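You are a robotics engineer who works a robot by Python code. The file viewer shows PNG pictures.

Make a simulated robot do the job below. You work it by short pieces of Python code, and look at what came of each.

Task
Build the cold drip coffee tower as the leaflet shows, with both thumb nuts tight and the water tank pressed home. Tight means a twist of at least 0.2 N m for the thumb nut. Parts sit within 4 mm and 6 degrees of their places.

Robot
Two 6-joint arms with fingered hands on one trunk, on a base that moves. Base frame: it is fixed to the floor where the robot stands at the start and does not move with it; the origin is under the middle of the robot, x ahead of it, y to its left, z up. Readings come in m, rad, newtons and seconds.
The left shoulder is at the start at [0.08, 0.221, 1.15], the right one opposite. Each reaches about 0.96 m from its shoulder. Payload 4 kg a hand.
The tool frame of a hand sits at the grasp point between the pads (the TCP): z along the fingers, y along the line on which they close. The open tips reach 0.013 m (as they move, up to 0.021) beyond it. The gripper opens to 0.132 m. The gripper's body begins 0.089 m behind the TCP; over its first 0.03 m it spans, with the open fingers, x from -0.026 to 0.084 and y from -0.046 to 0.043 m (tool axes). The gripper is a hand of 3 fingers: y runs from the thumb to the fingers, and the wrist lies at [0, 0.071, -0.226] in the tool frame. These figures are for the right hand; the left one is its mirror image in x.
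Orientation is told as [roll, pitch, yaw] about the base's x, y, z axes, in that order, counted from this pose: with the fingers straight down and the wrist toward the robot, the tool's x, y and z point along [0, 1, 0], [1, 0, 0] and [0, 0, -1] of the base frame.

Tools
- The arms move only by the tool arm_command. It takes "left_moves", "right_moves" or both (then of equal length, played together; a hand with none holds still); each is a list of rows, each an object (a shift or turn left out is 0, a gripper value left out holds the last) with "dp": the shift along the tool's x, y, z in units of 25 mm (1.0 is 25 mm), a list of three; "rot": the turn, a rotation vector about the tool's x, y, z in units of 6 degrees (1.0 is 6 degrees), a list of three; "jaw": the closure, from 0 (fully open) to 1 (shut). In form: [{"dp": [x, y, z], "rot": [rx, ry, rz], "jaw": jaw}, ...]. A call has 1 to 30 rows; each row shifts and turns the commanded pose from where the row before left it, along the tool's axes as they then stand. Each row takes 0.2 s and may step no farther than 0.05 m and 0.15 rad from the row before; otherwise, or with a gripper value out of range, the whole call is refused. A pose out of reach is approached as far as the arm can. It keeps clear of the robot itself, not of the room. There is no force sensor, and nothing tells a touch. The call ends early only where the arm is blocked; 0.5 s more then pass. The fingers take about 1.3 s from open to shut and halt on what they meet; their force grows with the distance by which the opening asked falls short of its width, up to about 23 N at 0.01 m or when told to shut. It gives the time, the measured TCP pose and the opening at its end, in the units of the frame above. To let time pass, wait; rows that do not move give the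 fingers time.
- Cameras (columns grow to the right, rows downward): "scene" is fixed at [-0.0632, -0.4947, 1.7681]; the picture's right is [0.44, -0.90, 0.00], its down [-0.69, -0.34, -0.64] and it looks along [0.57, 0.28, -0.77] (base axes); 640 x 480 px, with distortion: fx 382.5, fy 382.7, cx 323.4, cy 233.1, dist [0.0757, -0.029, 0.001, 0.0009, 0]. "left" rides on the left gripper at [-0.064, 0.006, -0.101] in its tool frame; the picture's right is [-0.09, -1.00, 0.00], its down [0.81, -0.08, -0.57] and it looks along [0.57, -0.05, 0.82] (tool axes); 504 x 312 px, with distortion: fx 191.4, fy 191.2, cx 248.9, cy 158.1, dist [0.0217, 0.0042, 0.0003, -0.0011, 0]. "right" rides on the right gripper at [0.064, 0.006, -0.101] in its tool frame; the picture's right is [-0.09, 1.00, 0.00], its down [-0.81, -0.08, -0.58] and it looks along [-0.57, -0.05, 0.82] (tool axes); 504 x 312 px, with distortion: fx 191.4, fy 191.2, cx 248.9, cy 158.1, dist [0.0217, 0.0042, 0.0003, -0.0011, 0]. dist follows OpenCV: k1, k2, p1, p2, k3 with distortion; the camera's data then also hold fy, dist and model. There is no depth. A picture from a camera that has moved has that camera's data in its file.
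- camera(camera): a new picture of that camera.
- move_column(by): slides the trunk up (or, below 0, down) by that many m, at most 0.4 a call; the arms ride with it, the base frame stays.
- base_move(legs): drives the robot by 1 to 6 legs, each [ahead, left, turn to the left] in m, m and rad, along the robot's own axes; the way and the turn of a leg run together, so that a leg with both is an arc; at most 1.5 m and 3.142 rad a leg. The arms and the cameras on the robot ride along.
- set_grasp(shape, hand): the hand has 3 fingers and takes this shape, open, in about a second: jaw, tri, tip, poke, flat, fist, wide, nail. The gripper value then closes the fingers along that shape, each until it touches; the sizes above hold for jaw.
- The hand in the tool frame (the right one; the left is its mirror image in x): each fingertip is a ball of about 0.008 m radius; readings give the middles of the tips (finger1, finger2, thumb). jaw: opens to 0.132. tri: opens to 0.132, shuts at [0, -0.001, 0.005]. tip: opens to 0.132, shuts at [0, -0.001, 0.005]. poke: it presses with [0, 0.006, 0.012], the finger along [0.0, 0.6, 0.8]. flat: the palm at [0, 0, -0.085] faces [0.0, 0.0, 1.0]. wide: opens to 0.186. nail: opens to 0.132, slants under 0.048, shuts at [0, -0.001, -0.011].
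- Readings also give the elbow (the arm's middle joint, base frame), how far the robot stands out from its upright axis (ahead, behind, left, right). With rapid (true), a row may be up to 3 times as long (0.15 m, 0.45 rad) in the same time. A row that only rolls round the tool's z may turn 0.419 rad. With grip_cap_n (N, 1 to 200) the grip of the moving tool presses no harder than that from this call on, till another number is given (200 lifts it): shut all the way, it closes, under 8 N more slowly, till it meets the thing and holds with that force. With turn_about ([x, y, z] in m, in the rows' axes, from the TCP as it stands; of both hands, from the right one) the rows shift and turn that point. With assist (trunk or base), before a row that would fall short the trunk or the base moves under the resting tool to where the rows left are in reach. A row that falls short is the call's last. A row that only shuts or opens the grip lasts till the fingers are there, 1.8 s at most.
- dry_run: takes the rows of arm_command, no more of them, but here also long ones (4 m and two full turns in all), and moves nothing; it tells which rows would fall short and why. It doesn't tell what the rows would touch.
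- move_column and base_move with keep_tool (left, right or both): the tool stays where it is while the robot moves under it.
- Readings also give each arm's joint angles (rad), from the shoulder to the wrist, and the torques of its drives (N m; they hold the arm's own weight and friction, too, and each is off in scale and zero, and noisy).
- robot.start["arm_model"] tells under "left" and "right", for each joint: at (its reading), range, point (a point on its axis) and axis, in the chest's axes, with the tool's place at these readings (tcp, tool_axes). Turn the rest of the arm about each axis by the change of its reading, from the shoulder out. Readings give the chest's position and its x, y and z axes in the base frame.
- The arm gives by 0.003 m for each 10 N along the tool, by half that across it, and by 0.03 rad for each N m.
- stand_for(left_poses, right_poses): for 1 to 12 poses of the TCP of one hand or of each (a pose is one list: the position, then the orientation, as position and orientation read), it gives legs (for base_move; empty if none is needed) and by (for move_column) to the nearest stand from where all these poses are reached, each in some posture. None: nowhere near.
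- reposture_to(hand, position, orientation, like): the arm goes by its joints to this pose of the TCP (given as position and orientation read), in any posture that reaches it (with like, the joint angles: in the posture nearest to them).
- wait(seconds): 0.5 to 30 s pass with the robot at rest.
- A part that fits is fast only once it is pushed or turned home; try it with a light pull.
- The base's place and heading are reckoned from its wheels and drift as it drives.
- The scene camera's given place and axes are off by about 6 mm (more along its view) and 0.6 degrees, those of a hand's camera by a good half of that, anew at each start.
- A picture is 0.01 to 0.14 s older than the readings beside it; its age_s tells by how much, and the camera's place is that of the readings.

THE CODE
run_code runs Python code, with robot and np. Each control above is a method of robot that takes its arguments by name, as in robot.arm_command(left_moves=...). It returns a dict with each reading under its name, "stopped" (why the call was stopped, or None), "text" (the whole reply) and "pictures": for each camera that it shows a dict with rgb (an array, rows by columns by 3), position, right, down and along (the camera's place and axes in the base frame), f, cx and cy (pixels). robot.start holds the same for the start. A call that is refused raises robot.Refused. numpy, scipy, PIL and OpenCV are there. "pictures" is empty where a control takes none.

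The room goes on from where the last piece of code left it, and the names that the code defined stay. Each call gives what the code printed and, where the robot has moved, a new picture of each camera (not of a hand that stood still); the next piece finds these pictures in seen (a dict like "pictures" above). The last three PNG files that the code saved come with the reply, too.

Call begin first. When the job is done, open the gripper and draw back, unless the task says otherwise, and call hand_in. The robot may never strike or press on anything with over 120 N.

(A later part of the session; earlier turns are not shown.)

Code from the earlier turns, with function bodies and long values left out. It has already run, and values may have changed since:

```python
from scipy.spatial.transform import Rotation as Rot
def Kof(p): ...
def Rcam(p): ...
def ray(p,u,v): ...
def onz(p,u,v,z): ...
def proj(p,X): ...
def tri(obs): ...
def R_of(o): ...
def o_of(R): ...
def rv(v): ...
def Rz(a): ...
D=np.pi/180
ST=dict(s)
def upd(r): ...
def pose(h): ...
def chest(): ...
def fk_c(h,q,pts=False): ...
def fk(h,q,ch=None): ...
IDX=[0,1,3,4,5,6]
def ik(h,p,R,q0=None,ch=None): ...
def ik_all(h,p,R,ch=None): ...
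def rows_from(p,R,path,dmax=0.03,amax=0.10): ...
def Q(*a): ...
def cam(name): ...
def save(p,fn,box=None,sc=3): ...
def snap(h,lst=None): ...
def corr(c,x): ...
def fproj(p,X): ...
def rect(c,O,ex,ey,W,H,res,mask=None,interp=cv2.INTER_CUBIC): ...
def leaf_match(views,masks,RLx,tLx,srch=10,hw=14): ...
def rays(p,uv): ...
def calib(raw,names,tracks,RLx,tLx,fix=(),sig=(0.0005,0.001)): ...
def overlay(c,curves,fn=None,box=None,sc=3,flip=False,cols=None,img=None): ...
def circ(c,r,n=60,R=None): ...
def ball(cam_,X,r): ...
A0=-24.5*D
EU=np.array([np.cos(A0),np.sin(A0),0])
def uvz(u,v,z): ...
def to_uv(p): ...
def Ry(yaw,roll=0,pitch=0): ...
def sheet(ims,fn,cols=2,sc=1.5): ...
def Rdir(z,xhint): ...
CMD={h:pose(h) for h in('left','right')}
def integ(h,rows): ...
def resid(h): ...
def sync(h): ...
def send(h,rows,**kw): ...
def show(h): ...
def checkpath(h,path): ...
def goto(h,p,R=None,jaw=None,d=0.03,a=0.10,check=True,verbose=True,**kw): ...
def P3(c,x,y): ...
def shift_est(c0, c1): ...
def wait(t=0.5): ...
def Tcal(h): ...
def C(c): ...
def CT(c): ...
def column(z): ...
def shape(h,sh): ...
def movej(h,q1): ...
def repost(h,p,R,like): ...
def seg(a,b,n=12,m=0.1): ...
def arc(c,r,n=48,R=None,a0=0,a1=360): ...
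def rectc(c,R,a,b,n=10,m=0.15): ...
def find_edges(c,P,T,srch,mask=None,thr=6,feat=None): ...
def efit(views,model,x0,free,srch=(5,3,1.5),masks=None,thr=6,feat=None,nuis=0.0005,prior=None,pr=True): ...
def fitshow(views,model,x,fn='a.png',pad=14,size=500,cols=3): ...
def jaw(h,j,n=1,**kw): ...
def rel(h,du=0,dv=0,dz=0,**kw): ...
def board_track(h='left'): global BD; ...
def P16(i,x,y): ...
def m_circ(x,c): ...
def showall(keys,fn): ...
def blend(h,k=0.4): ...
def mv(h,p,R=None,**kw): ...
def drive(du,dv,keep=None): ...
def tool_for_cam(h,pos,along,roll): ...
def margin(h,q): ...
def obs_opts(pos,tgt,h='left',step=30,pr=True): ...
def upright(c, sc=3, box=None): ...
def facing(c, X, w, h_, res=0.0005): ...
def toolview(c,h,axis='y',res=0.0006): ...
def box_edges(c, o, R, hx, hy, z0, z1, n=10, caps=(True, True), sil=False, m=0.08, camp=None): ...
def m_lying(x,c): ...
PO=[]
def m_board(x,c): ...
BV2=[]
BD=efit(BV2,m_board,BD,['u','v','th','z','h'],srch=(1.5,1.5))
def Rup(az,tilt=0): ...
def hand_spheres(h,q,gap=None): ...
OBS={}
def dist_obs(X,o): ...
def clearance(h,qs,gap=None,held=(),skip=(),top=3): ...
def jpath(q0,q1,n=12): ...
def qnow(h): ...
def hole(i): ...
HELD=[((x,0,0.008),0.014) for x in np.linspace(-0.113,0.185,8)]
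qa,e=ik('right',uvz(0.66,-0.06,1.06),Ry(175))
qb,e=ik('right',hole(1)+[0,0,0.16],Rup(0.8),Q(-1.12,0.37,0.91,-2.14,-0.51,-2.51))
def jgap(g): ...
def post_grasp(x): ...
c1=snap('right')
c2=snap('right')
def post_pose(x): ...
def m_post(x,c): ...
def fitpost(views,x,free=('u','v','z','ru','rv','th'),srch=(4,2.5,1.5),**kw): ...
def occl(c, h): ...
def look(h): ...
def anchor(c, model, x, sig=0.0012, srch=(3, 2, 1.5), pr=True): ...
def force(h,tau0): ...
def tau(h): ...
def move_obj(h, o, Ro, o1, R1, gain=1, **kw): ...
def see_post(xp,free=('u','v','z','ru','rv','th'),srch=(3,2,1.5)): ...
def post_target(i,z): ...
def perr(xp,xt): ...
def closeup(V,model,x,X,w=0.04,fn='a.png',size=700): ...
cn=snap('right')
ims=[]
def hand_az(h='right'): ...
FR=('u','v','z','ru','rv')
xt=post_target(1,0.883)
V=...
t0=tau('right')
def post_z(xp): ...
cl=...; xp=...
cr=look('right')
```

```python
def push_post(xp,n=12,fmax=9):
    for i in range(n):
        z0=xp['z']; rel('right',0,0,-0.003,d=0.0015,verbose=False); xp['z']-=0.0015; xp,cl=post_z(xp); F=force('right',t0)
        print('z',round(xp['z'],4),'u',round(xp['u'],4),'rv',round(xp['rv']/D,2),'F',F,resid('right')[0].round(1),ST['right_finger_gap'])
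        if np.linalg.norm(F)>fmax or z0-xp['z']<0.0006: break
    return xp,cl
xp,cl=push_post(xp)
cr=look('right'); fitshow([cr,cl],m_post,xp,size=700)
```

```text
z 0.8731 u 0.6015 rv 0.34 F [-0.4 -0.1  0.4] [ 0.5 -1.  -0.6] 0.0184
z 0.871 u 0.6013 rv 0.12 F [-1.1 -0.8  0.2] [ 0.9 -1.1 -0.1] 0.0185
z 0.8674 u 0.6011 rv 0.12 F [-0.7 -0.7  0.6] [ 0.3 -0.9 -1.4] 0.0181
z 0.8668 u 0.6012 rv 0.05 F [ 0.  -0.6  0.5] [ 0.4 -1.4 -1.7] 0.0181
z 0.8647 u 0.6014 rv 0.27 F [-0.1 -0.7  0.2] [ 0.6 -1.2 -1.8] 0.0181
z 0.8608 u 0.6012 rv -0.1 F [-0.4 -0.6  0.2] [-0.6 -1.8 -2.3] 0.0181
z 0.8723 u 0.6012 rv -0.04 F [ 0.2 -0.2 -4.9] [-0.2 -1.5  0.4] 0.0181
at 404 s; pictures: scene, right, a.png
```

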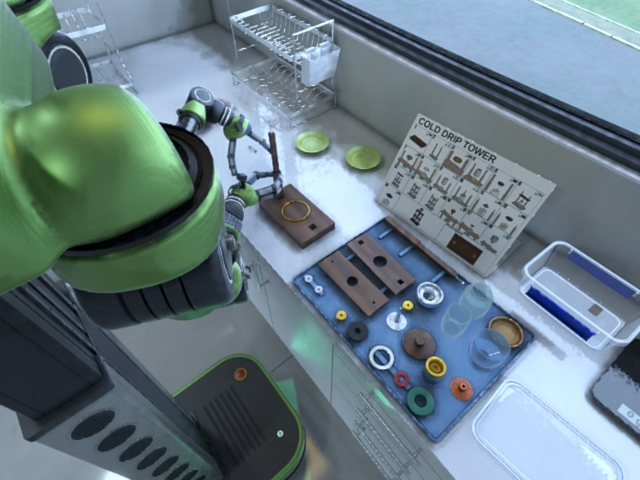

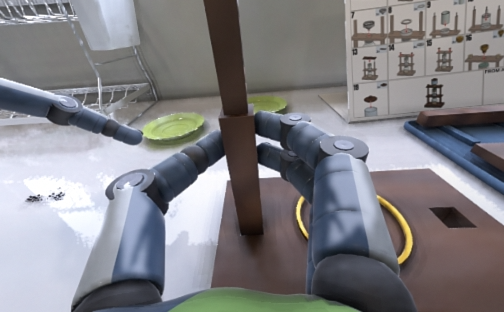

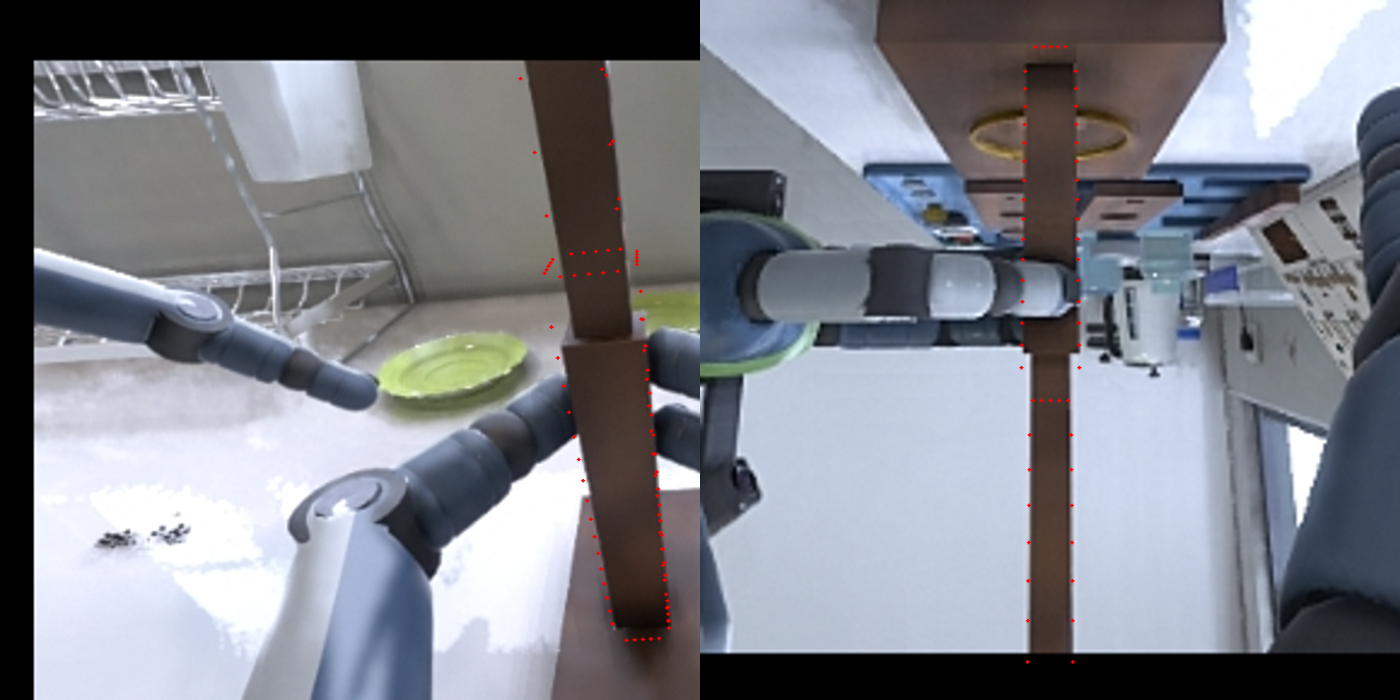

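```python
def step_z(i,zg):
    wait(0.6); cl=anchor(look('left'),m_board,BD,pr=False); o=hole(i)
    def m(x,c):
        b=np.array([o[0],o[1],x['z']]); R=Rz(A0+BD['th'])
        return [seg(b+R@[-0.009,0.01,0],b+R@[0.009,0.01,0],14,0.0)]
    return efit([cl],m,dict(z=zg),['z'],srch=(5,2),pr=False,thr=3)['z'],cl
print(step_z(1,0.989)[0])
for i in range(3):
    rel('right',0,0,-0.0025,d=0.001,verbose=False); z,cl=step_z(1,0.988); F=force('right',t0); print(round(z,4),F,resid('right')[0].round(1))
    if np.linalg.norm(F)>14: break
cr=look('right'); xp['z']=z-0.133; fitshow([cr,cl],m_post,xp,size=700)
```

```text
0.9900694628176645
0.988 [-0.1  0.2 -9.6] [ 0.8 -0.6  3.1]
0.988 [  1.3   1.  -13.9] [ 1.2 -0.3  5.4]
0.988 [  0.2   0.7 -17.3] [ 0.5 -0.5  8.4]
at 409 s; pictures: scene, a.png
```

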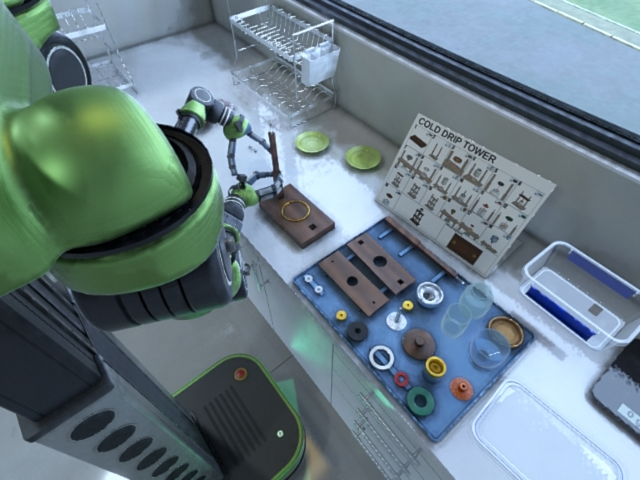

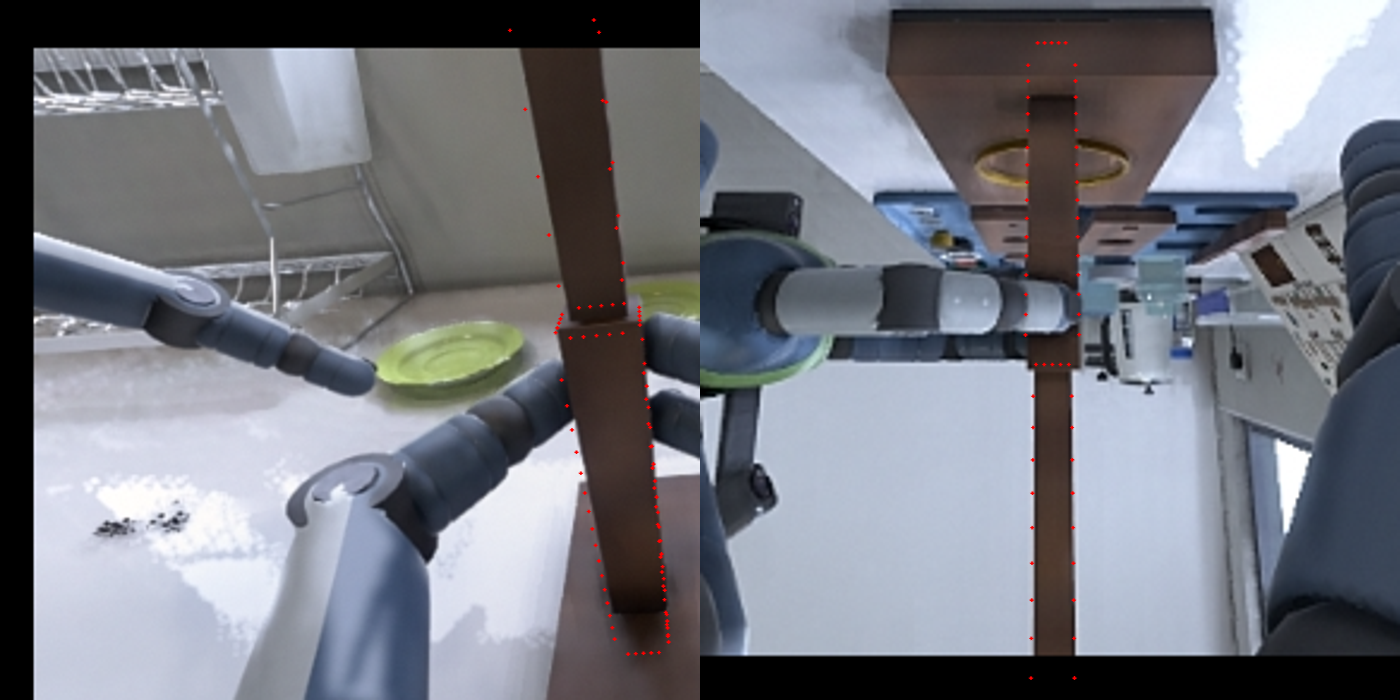

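```python
rel('right',0,0,0.0085,d=0.002); wait(); print(force('right',t0))
jaw('right',jgap(0.05),2); goto('right',CMD['right'][0]-CMD['right'][1][:,2]*0.06,d=0.015); wait()
cr=look('right'); cl=look('left')
ims=[]
for c in(BV2[0],BV2[1],cr):
    o=hole(-1); uv,z=fproj(c,o); r=0.022*c['f']/z
    cur=[np.vstack([l[0] for l in rectc(o-[0,0,d_],Rz(A0+BD['th']),0.0208,0.0208,4,0.0)]) for d_ in(0,0.023)]
    c_=dict(c); c_['rgb']=(255*np.clip(c['rgb']/110.,0,1)**0.6).astype(np.uint8)
    ims.append(overlay(c_,cur,None,(uv[0]-r,uv[1]-r,uv[0]+r,uv[1]+r),500/(2*r)))
sheet(ims,'a.png',3,1)
```

```text
r uvz [0.5982 0.3038 0.9691] rpy [ 90.   -0.3 -89. ] gap 0.0181 q [-1.13  0.41  0.75 -2.31 -0.57 -2.32] res [ 0.5 -0.6  0.5] [-0.14 -0.07 -0.16]
[-0.9 -1.1 -1.5]
gap 0.0504 [[0.0122, 0.0326, 0.0047], [-0.0119, 0.0318, 0.005], [-0.0002, -0.0334, 0.0045]]
r uvz [0.5376 0.3018 0.9678] rpy [ 89.9  -0.3 -89. ] gap 0.0505 q [-1.24  0.31  0.9  -2.11 -0.63 -2.51] res [-0.1 -1.4 -0.9] [-0.14 -0.01 -0.16]
at 415 s; pictures: scene, right, a.png
```

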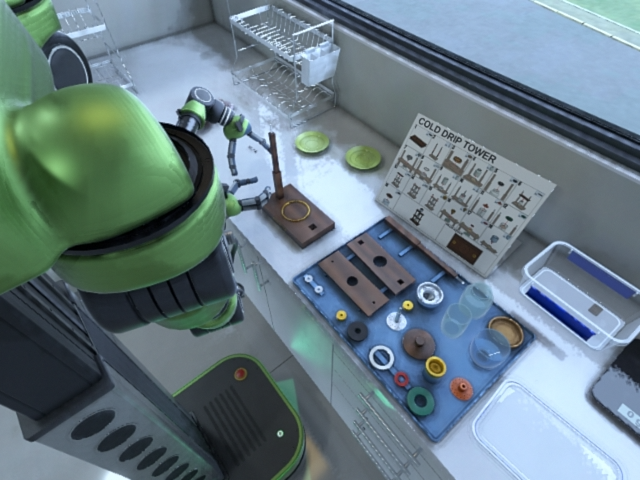

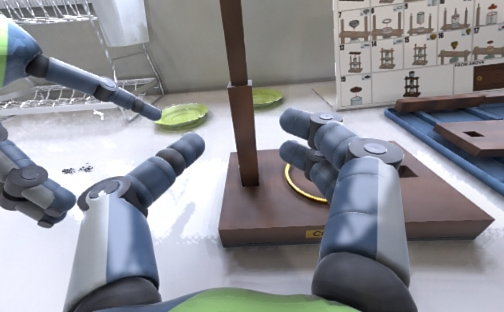

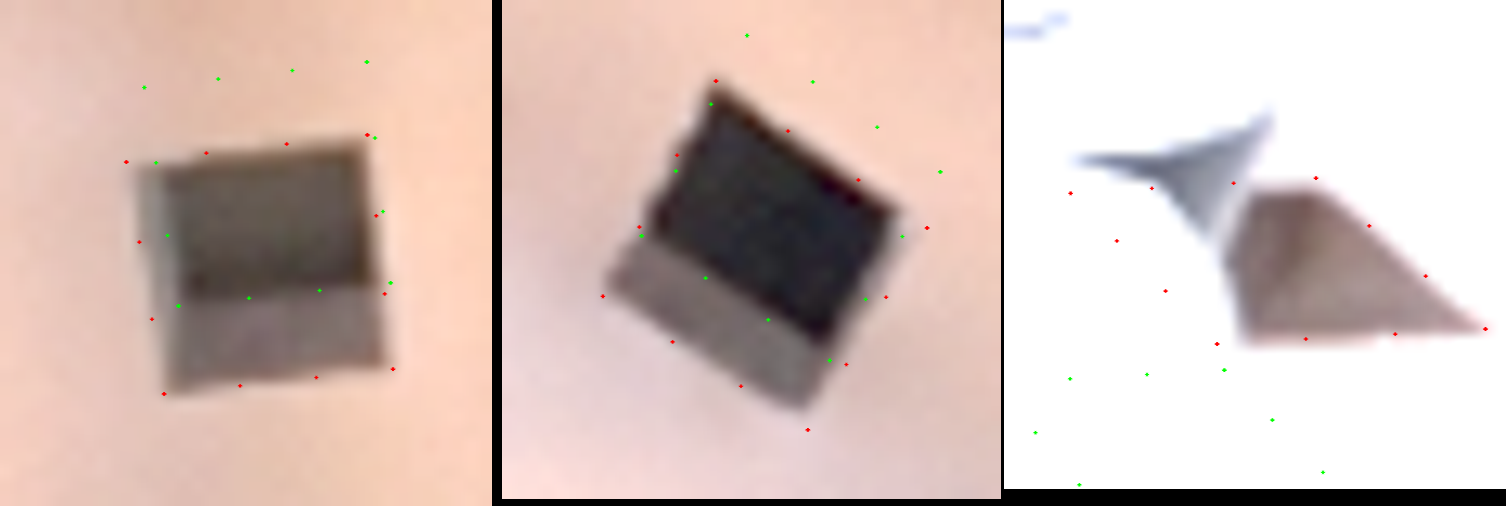

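```python
def add_post(i):
    OBS['post%d'%i]=(hole(i),hole(i)+[0,0,0.105],0.014); OBS['postu%d'%i]=(hole(i),hole(i)+[0,0,0.27],0.010)
add_post(1)
def lin_qs(h,path):
    p0,R0_=CMD[h]; q=qnow(h); qs=[]
    for p,R in path:
        w=Rot.from_matrix(R0_.T@R).as_rotvec(); n=max(1,int(np.ceil(max(np.linalg.norm(p-p0)/0.025,np.linalg.norm(w)/0.12))))
        for i in range(1,n+1):
            q,e=ik(h,p0+(p-p0)*i/n,R0_@rv(w*i/n),q); qs.append(q)
            if e>1e-3: raise Exception(f'IK fail at {i}/{n} to {to_uv(p)} e={e:.4f} q={q[IDX]}')
        p0,R0_=p,R
    return qs
def safe(h,path,minc=0.008,held=(),skip=(),gap=None,jaw=None,d=0.03,a=0.1,dry=False):
    path=[(np.array(p,float),R) for p,R in path]; qs=lin_qs(h,path); cl=clearance(h,qs,gap,held,skip); print(cl,'margin',round(min(margin(h,q) for q in qs),2))
    if dry: return
    assert cl[0][2]>minc,'too close'
    rows=rows_from(*CMD[h],path,d,a)
    if jaw is not None: rows[0]['jaw']=float(jaw)
    r=send(h,rows); show(h); blend(h); return r
def safej(h,q,minc=0.015,held=(),skip=()):
    cl=clearance(h,jpath(qnow(h),q,16),None,held,skip); print(cl); assert cl[0][2]>minc,'too close'
    r=movej(h,q); blend(h); return r
safe('right',[(uvz(0.53,0.28,1.0),Rup(0.8)),(uvz(0.56,0.10,1.04),Rup(0.8))])
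safej('right',qa)
safe('left',[tool_for_cam('left',uvz(0.70,0.47,0.985),hole(-1)+[0,0,0.04]-uvz(0.70,0.47,0.985),-170*D)])
pg,Rg=post_grasp(PO[1]); pg+=EU*0.0008
safe('right',[(uvz(0.76,-0.09,0.98),Rg),(pg+[0,0,0.05],Rg)],jaw=jgap(0.03)); mv('right',pg+[0,0,0.018],Rg,d=0.012); wait()
c=C(snap('right')); x=efit([c],m_lying,dict(PO[1],z=0.8695),['u','v','th'],srch=(4,2)); print(to_uv(c['tcp'][0]),to_uv(pg)); overlay(c,[np.vstack([l[0] for l in m_lying(x,c)])],'a.png',sc=2);
print(clearance('right',[ik('right',pg,Rg)[0]]))
```

```text
[('post1', 'tip', 0.044), ('postu1', 'tip', 0.046), ('board', 'dip', 0.084)] margin 0.1
r uvz [0.5587 0.0978 1.0395] rpy [ 90.   -0.1 -89.3] gap 0.0505 q [-0.94 -0.24  1.75 -1.81 -0.24 -2.89] res [-1.3 -2.2 -0.5] [-0.06 -0.01 -0.15]
[('counter', 'wrist', 0.146), ('board', 'tip', 0.146), ('postu1', 'dip', 0.152)]
r uvz [ 0.6594 -0.0616  1.0611] rpy [ -0.1  -0.1 174.8] gap 0.0505 q [-0.34  0.3   1.88 -0.28 -1.53 -2.79] res [-1.1  0.3  0.2] [ 0.06  0.1  -0.16]
[('post1', 'tip', 0.049), ('postu1', 'tip', 0.053), ('board', 'tip', 0.065)] margin 0.45
l uvz [0.6655 0.3587 0.9541] rpy [ 43.6  13.4 158.2] gap 0.1317 q [ 0.59  0.5   1.    1.17 -1.56  2.31] res [ 0.8  0.  -2.1] [-0.09  0.14  0.28]
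[('leaflet', 'dip', 0.044), ('counter', 'tip', 0.064), ('t_funnel', 'dip', 0.126)] margin 0.1
r uvz [ 0.7992 -0.096   0.9242] rpy [ -0.2  -0.1 179.6] gap 0.0286 q [-0.2   0.55  1.08 -0.16 -0.95 -2.89] res [-0.6 -2.  -3.3] [0.17 0.11 0.06]
r uvz [ 0.7991 -0.0944  0.8947] rpy [ -0.2  -0.1 179.6] gap 0.0286 q [-0.2   0.56  0.97 -0.18 -0.85 -2.87] res [-0.7 -0.4 -0.8] [0.17 0.11 0.06]
{'u': 0.801, 'v': 0.0192, 'th': -0.0038} n [13] mad [0.26]
[ 0.7996 -0.0948  0.8949] [ 0.7998 -0.094   0.8775]
[('counter', 'tip', 0.014), ('leaflet', 'dip', 0.026), ('t_funnel', 'cam', 0.114)]
at 428 s; pictures: scene, right, left, a.png
```

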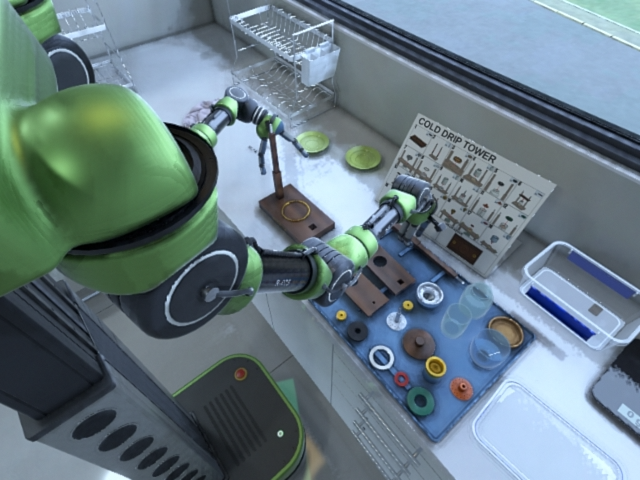

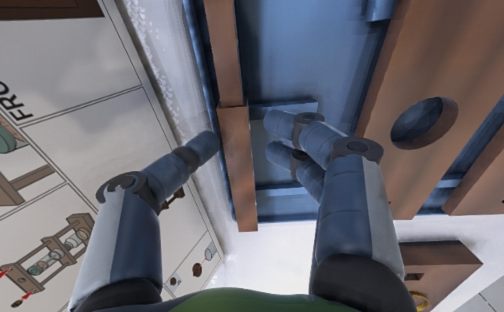

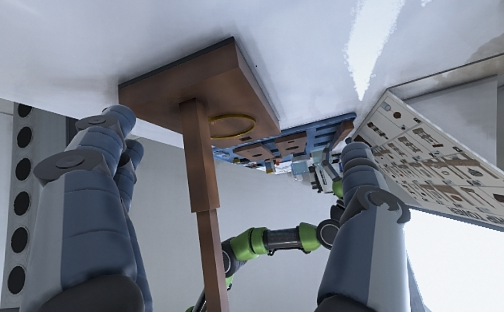

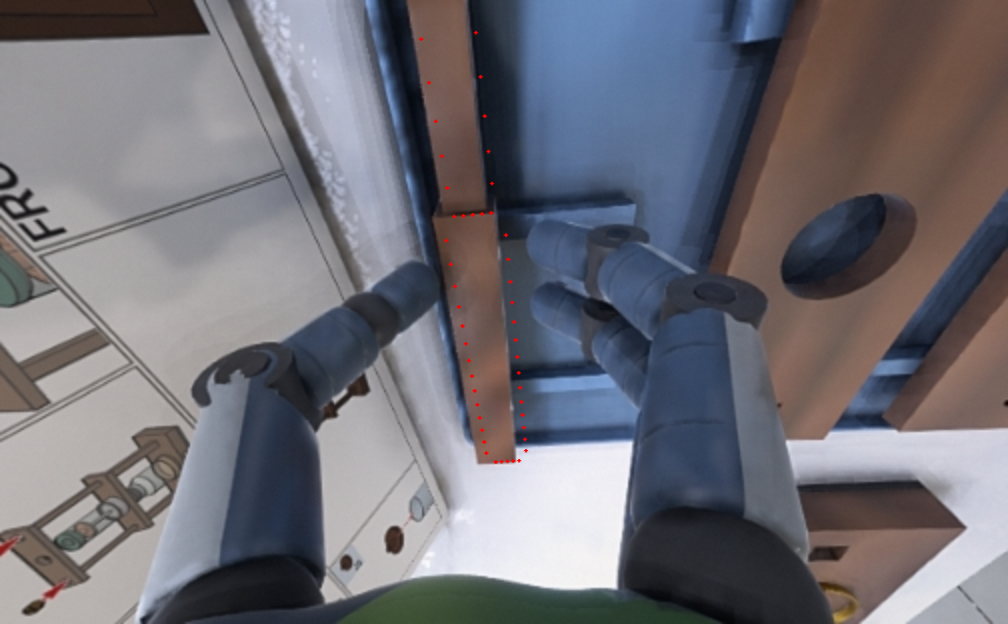

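```python
x=efit([c],m_lying,dict(PO[1],z=0.8695,u=0.806,th=-0.02),['u','v','th'],srch=(8,4,2)); overlay(c,[np.vstack([l[0] for l in m_lying(x,c)])],'a.png',sc=2)
pg,Rg=post_grasp(x); pg+=Rz(A0+x['th'])@[0.0008,0,0]; print(to_uv(pg))
dp=pg-c['tcp'][0]; goto('right',CMD['right'][0]+[dp[0],dp[1],0],Rg); goto('right',CMD['right'][0]+[0,0,dp[2]-0.001],Rg,d=0.005); wait(); c1=snap('right')
jaw('right',1.0,4); c2=snap('right'); rel('right',0,0,0.03,d=0.008); wait(); c3=snap('right')
def stepview(cs,fn):
    ims=[]
    for c in cs:
        ct=CT(c); im=rect(ct,np.array([0.045,-0.02,-0.0035]),[0,1,0],[-1,0,0],500,700,0.00008)[0].copy()
        im=np.clip((im.astype(float)-im.min())*255/(np.percentile(im,99)-im.min()),0,255).astype(np.uint8)
        for yy in range(0,700,62): im[yy,::6]=[255,0,0]
        im[::6,250]=[255,0,0]; im[::6,125]=[0,255,0]; im[::6,375]=[0,255,0]; ims.append(im)
    sheet(ims,fn,3,1)
stepview((c1,c2,c3),'b.png')
```

```text
{'u': 0.8064, 'v': 0.0191, 'th': -0.0225} n [48] mad [0.38]
[ 0.8039 -0.0938  0.8775]
r uvz [ 0.8055 -0.0951  0.8948] rpy [  0.3   0.2 178.6] gap 0.0286 q [-0.2   0.58  0.94 -0.2  -0.84 -2.83] res [ 1.7 -1.9 -0.4] [-0.29 -0.22 -0.09]
r uvz [ 0.804  -0.0922  0.8787] rpy [  0.3   0.3 178.6] gap 0.0286 q [-0.2   0.59  0.87 -0.22 -0.78 -2.82] res [0.2 1.1 1.9] [-0.29 -0.28 -0.09]
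gap 0.0157 [[0.012, 0.0163, 0.0051], [-0.0121, 0.0161, 0.0053], [0.0002, -0.0149, 0.0034]]
r uvz [ 0.8032 -0.0926  0.9086] rpy [  0.3   0.3 178.6] gap 0.0157 q [-0.2   0.57  1.   -0.2  -0.88 -2.84] res [-0.6  0.6  1.8] [-0.29 -0.28 -0.09]
at 435 s; pictures: scene, right, a.png, b.png
```

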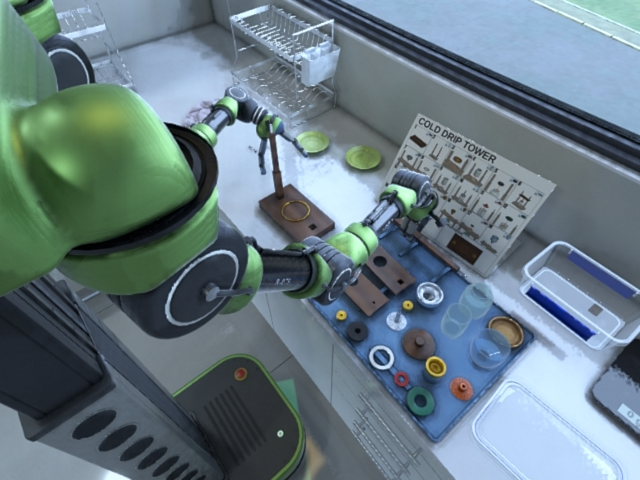

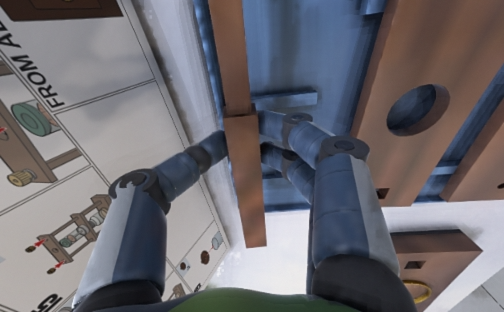

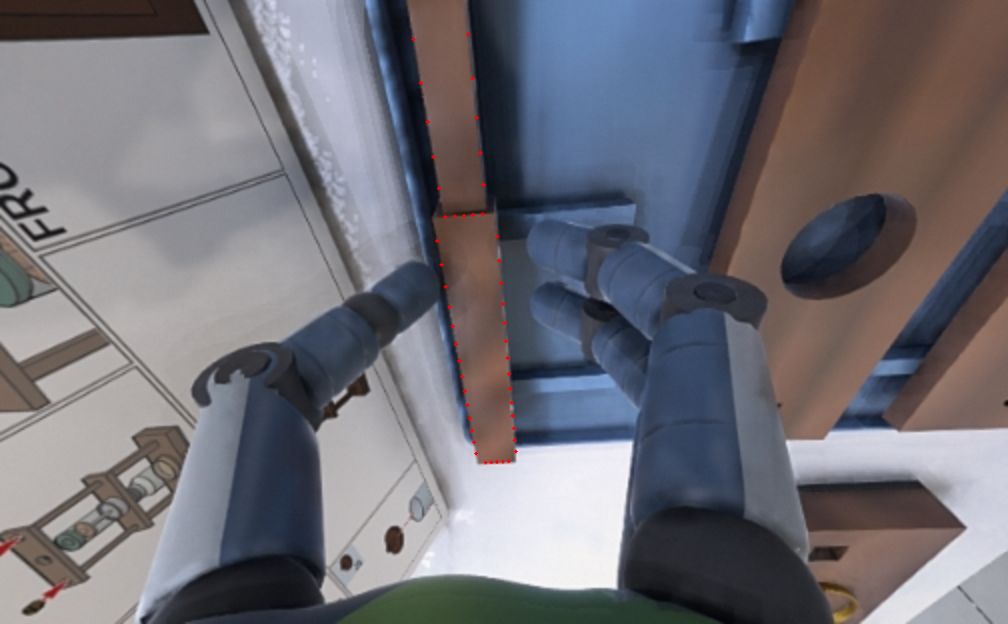

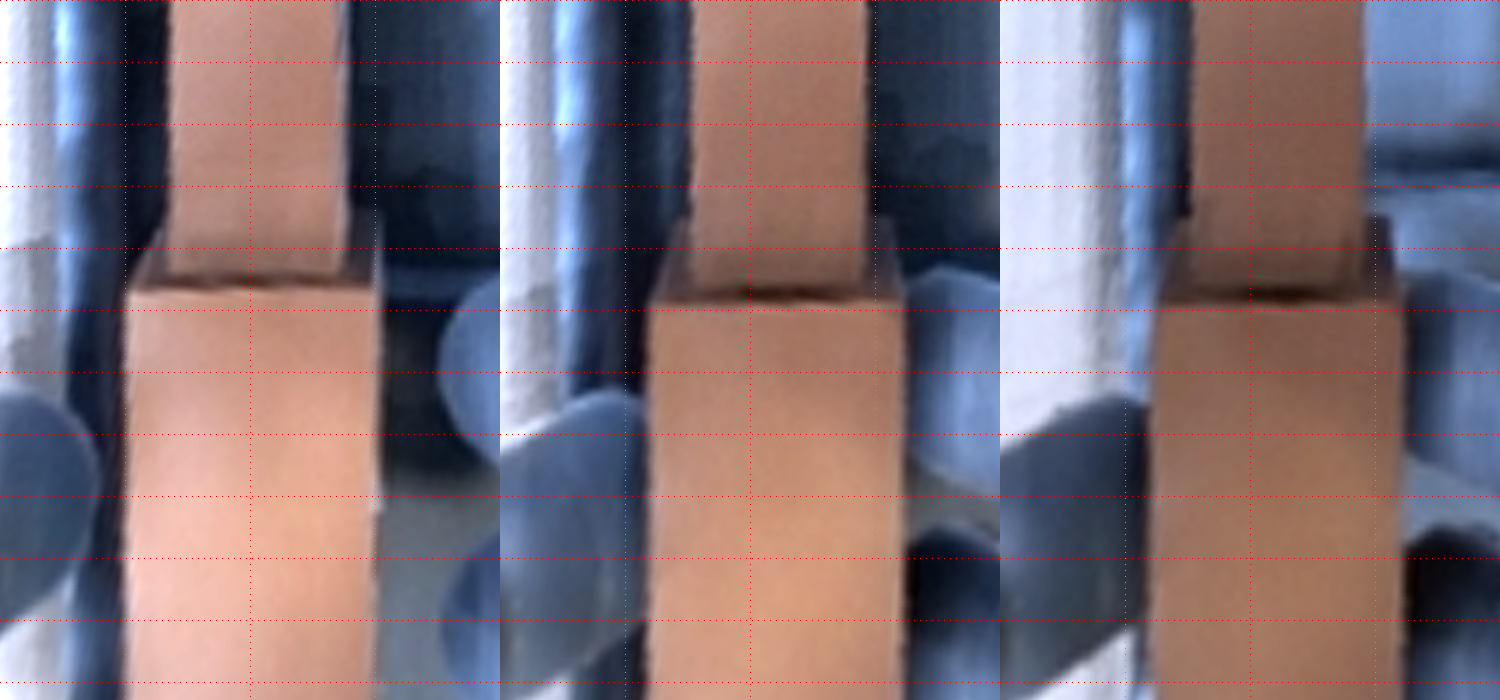

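```python
safe('right',[(uvz(0.77,-0.09,0.98),Rg),(uvz(0.66,-0.06,1.07),Ry(175))],held=HELD,d=0.02)
qb2,e=ik('right',hole(-1)+[0,0,0.16],Rup(-3),qb); print(qb2,e)
safej('right',qb2,held=HELD); mv('right',hole(-1)+[0,0,0.135]-EU*0.005,Rup(-3),d=0.012); wait()
cn2=snap('right'); stepview((c1,cn,cn2),'b.png')
def m_step(x,c):
    R=np.array([[0,0,1],[0,-1,0],[1,0,0.]]).T   # post x=tool z, post y=-tool y, post z=tool x
    R=R@rv([x['ru'],x['rv'],0])@Rz(x['th']); o=np.array([x['x'],x['y'],x['z']]); w=x['w']/2; L=[]
    L.append(seg(o+R@[-w,-w,0],o+R@[-w,w,0],10,0.1))
    for s_ in(1,-1):
        L.append(seg(o+R@[-w,s_*w,0],o+R@[w,s_*w,0],10,0.15)); L.append(seg(o+R@[-w,s_*w,-0.035],o+R@[-w,s_*w,-0.11],10,0.0)); L.append(seg(o+R@[-w+0.003,s_*(w-0.003),0.012],o+R@[-w+0.003,s_*(w-0.003),0.055],10,0.0))
    return L
for c in(c1,cn,c3,cn2):
    x=efit([CT(c)],m_step,dict(x=0.0205,y=0.001,z=0.007,ru=0,rv=0,th=0.0 if c is c1 or c is cn else 0.06,w=0.020),['x','y','z','ru','th'],srch=(3,1.5,1),thr=3)
fitshow([CT(c)],m_step,x,'a.png',size=1000)
```

```text
[('t_carafe', 'held', 0.019), ('counter', 'held', 0.053), ('leaflet', 'knuckle', 0.056)] margin 0.12
r uvz [ 0.6597 -0.0576  1.0709] rpy [  0.2   0.3 175. ] gap 0.0162 q [-0.35  0.31  1.9  -0.28 -1.55 -2.79] res [-0.3  2.4  0.9] [-0.26 -0.32  0.02]
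[-0.9349 -0.0669  0.      1.5889 -1.7331 -0.2953 -2.9714] 2.625792526355862e-11
[('board', 'held', 0.033), ('counter', 'held', 0.063), ('postu1', 'knuckle', 0.101)]
r uvz [0.6045 0.1347 1.0395] rpy [ 89.9  -0.2 -93.1] gap 0.0158 q [-0.94 -0.07  1.6  -1.72 -0.3  -2.99] res [ 0.9  0.3 -0.5] [-0.22  0.11 -0.07]
r uvz [0.5974 0.1351 1.0155] rpy [ 89.8  -0.1 -93. ] gap 0.0158 q [-0.95 -0.07  1.52 -1.92 -0.33 -2.77] res [-1.2  0.6  0.5] [-0.05  0.22 -0.01]
{'x': 0.0231, 'y': 0.0006, 'z': 0.0033, 'ru': 0.002, 'th': 0.0013} n [65] mad [0.12]
{'x': 0.0213, 'y': 0.0003, 'z': 0.0048, 'ru': 0.0021, 'th': -0.0211} n [62] mad [0.12]
{'x': 0.0209, 'y': 0.0016, 'z': 0.0061, 'ru': 0.0026, 'th': 0.0582} n [63] mad [0.13]
{'x': 0.0209, 'y': 0.0008, 'z': 0.0066, 'ru': 0.0091, 'th': 0.0461} n [66] mad [0.12]
at 445 s; pictures: scene, right, b.png, a.png
```

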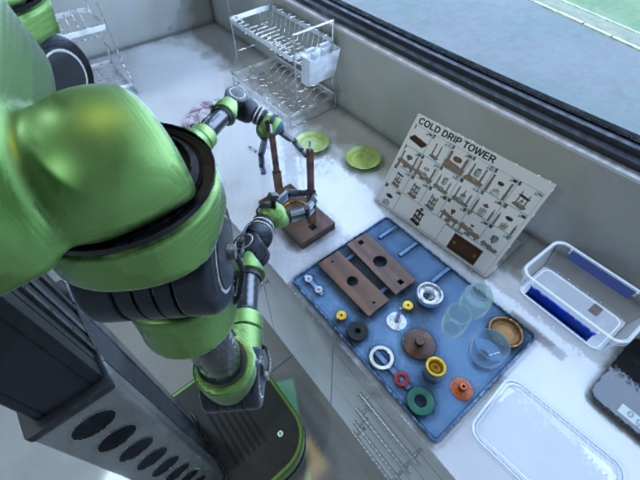

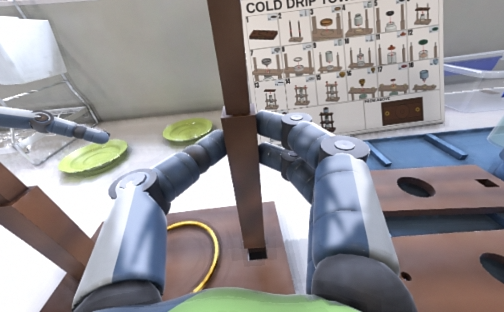

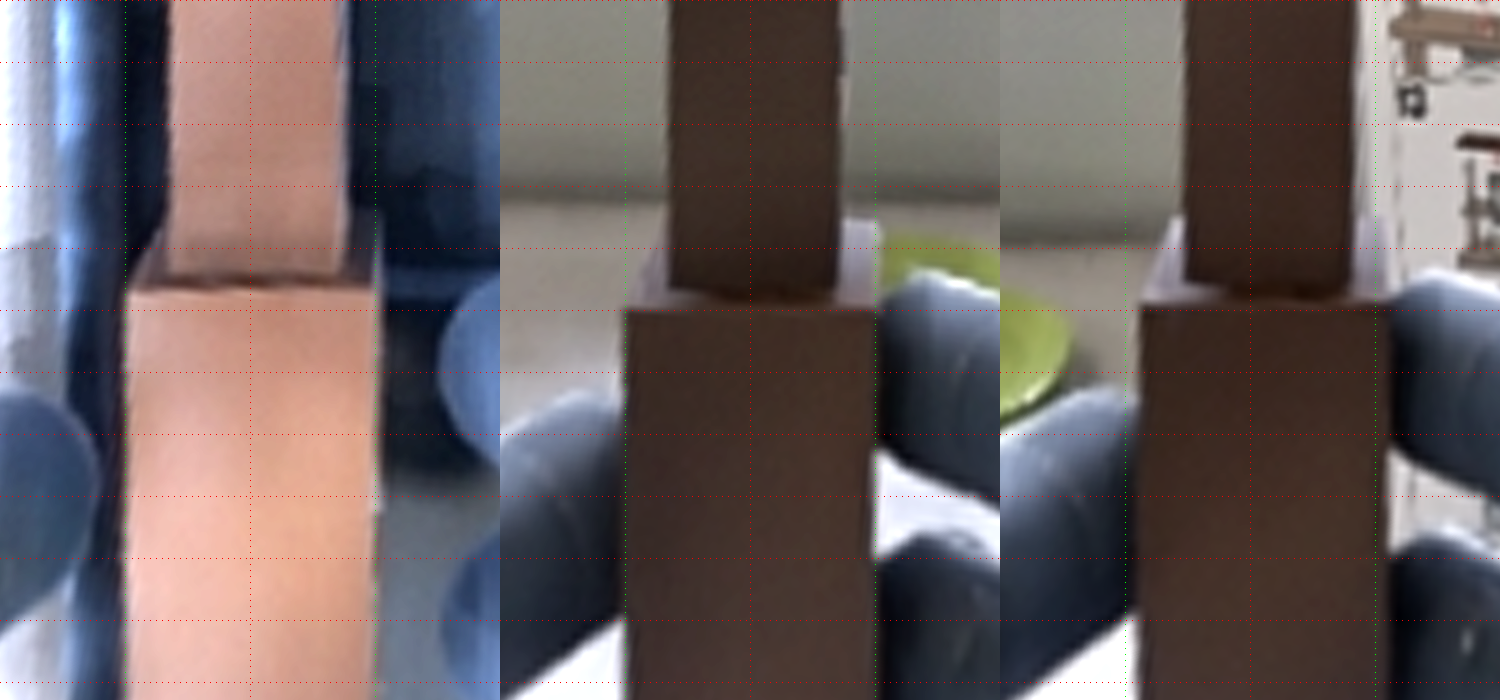

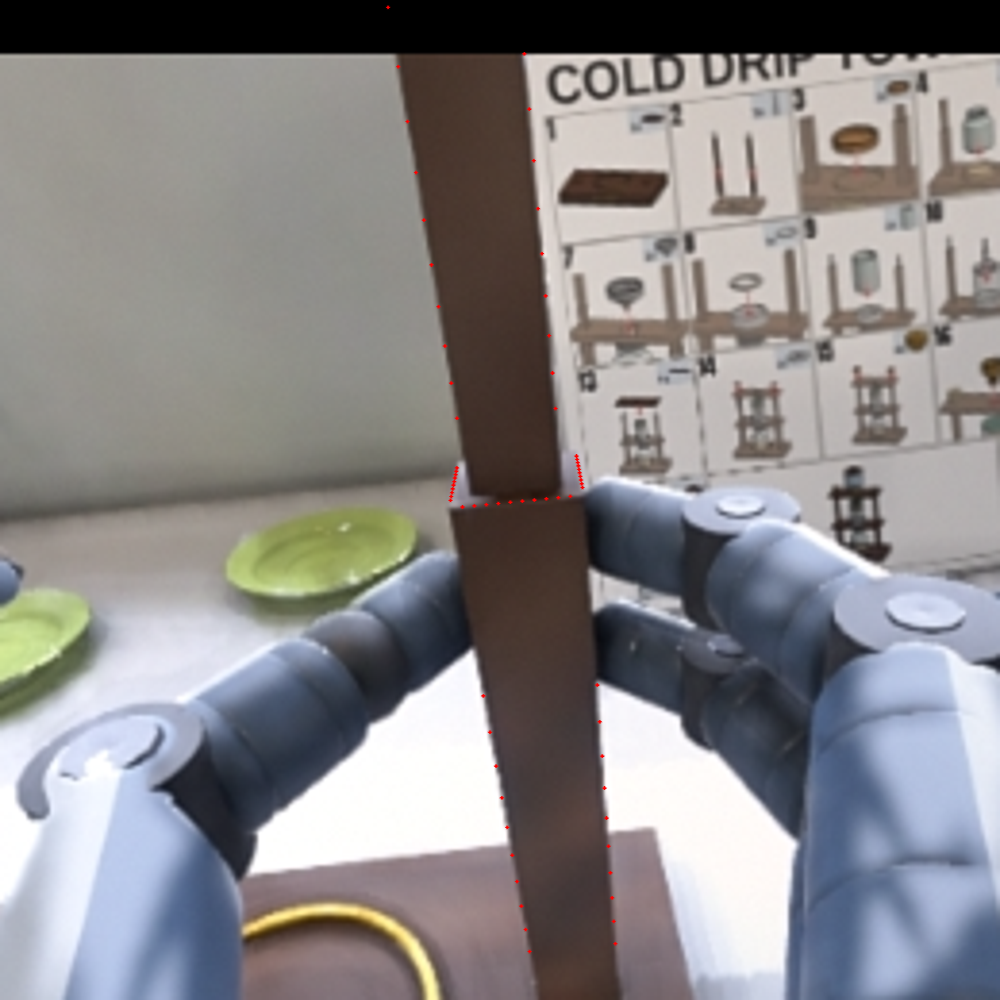

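```python
ROLL=0.052
p,R=pose('right'); b=to_uv(p+R@[-0.112,0,0.006])
xp,V=see_post(dict(u=b[0],v=b[1],z=b[2],ru=0,rv=0,th=hand_az()+ROLL),FR,(4,2.5,1.5)); xt=post_target(-1,0.883); perr(xp,xt)
for i in range(4):
    move_obj('right',*post_pose(xp),*post_pose(xt),d=0.005,gain=1 if i==0 else 0.8)
    xp,V=see_post(dict(xt,th=hand_az()+ROLL),FR); perr(xp,xt)
    if max(abs(xp['u']-xt['u']),abs(xp['v']-xt['v']))<0.0004: break
closeup(V,lambda x,c:m_post(x,c)+m_board(BD,c),xp,hole(-1)+[0,0,0.01],0.03)
```

```text
anchor right [0.5 0.1 0.7]
anchor left [ 0.9 -2.   0.1]
{'u': 0.6018, 'v': 0.1352, 'z': 0.9035, 'ru': 0.0079, 'rv': 0.0027} n [48, 80] mad [0.25, 0.16]
err mm/deg [-1.8   0.76] z 0.9035 [ 0.45  0.15 -0.87]
r uvz [0.6009 0.1346 0.9955] rpy [ 90.1  -0.5 -91.9] gap 0.0158 q [-0.94 -0.06  1.45 -2.13 -0.33 -2.56] res [ 1.3 -0.2  0.8] [-0.05 -0.04  0.22]
anchor right [ 1.6 -0.2  0.2]
anchor left [ 0.9 -2.  -0. ]
{'u': 0.6044, 'v': 0.1346, 'z': 0.8834, 'ru': 0.002, 'rv': -0.0022} n [48, 94] mad [0.35, 0.13]
err mm/deg [0.81 0.13] z 0.8834 [ 0.12 -0.12  0.22]
r uvz [0.5987 0.1349 0.9929] rpy [ 90.1  -0.5 -91.9] gap 0.0158 q [-0.94 -0.06  1.44 -2.13 -0.33 -2.56] res [-0.4  0.1 -1.5] [ 0.04 -0.14  0.4 ]
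anchor right [-0.5 -0.2 -0.1]
anchor left [ 0.9 -2.   0. ]
{'u': 0.603, 'v': 0.1342, 'z': 0.8819, 'ru': 0.0005, 'rv': -0.0001} n [46, 94] mad [0.6, 0.19]
err mm/deg [-0.59 -0.26] z 0.8819 [ 0.03 -0.01  0.22]
r uvz [0.5984 0.1361 0.9944] rpy [ 90.1  -0.6 -92.5] gap 0.0158 q [-0.94 -0.05  1.44 -2.1  -0.34 -2.59] res [-1.2  1.  -0.9] [-0.05 -0.08  0.  ]
anchor right [0.5 0.1 0.1]
anchor left [ 0.9 -2.   0. ]
{'u': 0.6038, 'v': 0.1347, 'z': 0.8832, 'ru': 0.0015, 'rv': -0.0019} n [45, 94] mad [0.4, 0.14]
err mm/deg [0.22 0.26] z 0.8832 [ 0.09 -0.11 -0.35]
at 449 s; pictures: scene, right, a.png
```

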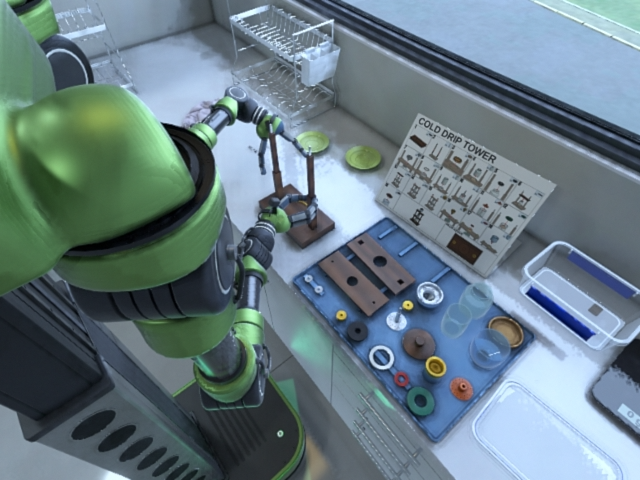

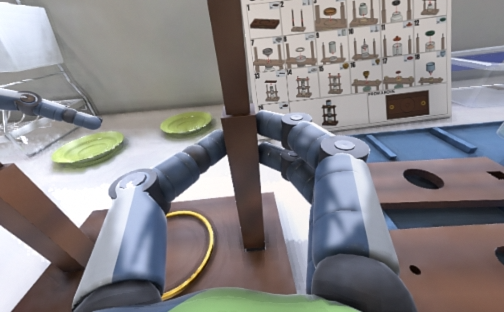

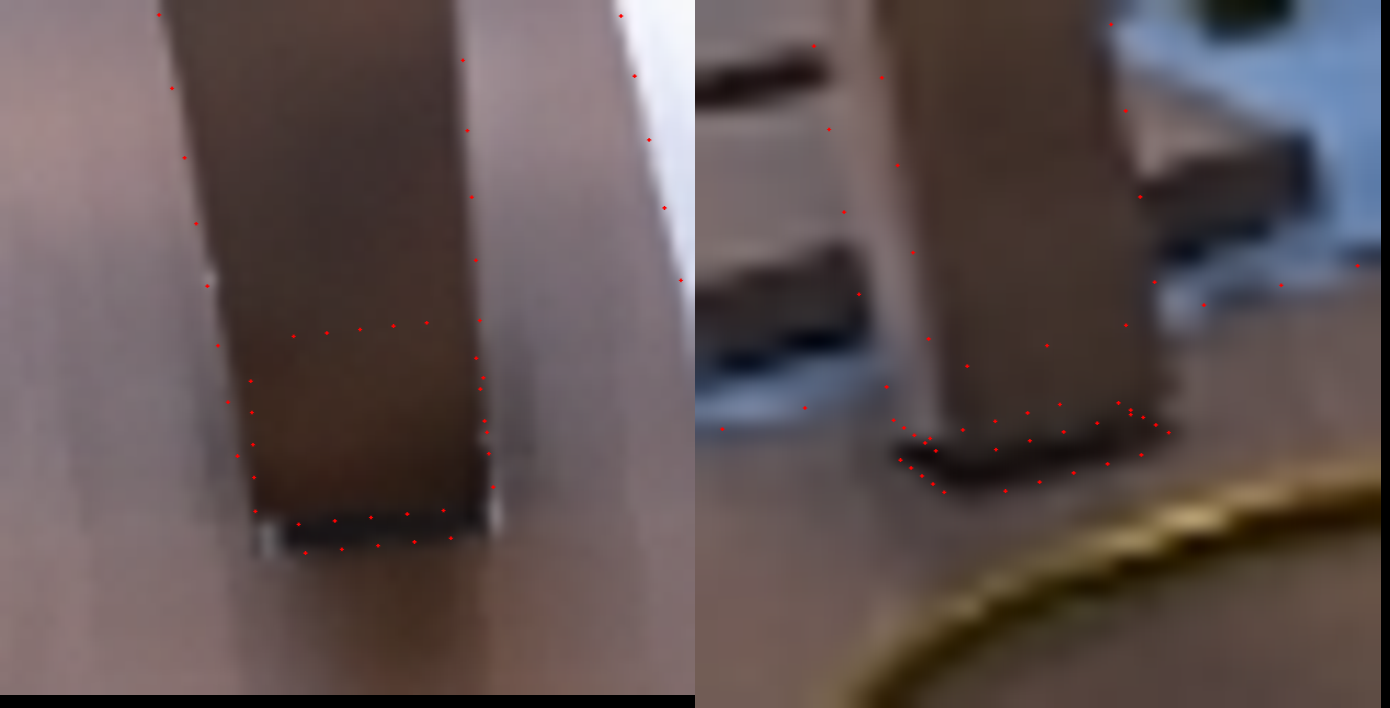

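```python
def descend(h,dist,step=0.002,fmax=5,t_ref=None,pr=True):
    done=0; t_=t_ref
    while done<dist-1e-6:
        s_=min(step,dist-done); rel(h,0,0,-s_,d=max(0.001,s_/2),verbose=False); done+=s_; wait(0.5); F=force(h,t_)
        if pr: print('down',round(done*1e3,1),'z',round(pose(h)[0][2],4),'F',F,'res',resid(h)[0].round(1))
        if -F[2]>fmax or np.linalg.norm(F[:2])>fmax*1.5: return False
    return True
rel('right',-0.0002,-0.0003,-0.001,verbose=False); wait(); t0=tau('right')
ok=descend('right',0.008,0.002,4,t0)
if ok: descend('right',0.027,0.003,13,t0)
cr=look('right'); cl=look('left'); save(cl['rgb'][::-1,::-1],'a.png',None,2.5)
```

```text
down 2.0 z 0.9932 F [-1.2 -0.8 -0.1] res [-0.7  0.9  0.9]
down 4.0 z 0.9912 F [-1.1 -0.8 -2. ] res [ 0.5 -1.2  0.9]
down 6.0 z 0.9887 F [-0.8 -0.9 -1. ] res [ 0.5 -2.   0.4]
down 8.0 z 0.9861 F [-1.6 -1.2 -1.2] res [-0.4 -1.  -0.2]
down 3.0 z 0.9827 F [-0.9 -1.  -1.5] res [ 0.7 -0.5 -0.6]
down 6.0 z 0.98 F [-0.8 -1.5 -0.7] res [ 0.2 -1.  -0.3]
down 9.0 z 0.9781 F [-2.8 -2.  -1.5] res [-0.2 -0.8  0.8]
down 12.0 z 0.9745 F [-2.  -1.9 -1.8] res [ 0.4 -0.4  0.2]
down 15.0 z 0.9706 F [-1.4 -1.3 -2. ] res [ 1.3 -1.2 -0.7]
down 18.0 z 0.9677 F [-0.2 -1.2 -3.9] res [ 0.8  0.  -0.6]
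down 21.0 z 0.9673 F [  0.8  -0.2 -10.7] res [0.7 0.3 2. ]
down 24.0 z 0.9676 F [  0.3  -0.9 -14.7] res [ 0.6 -1.3  5.3]
at 468 s; pictures: scene, right, a.png
```

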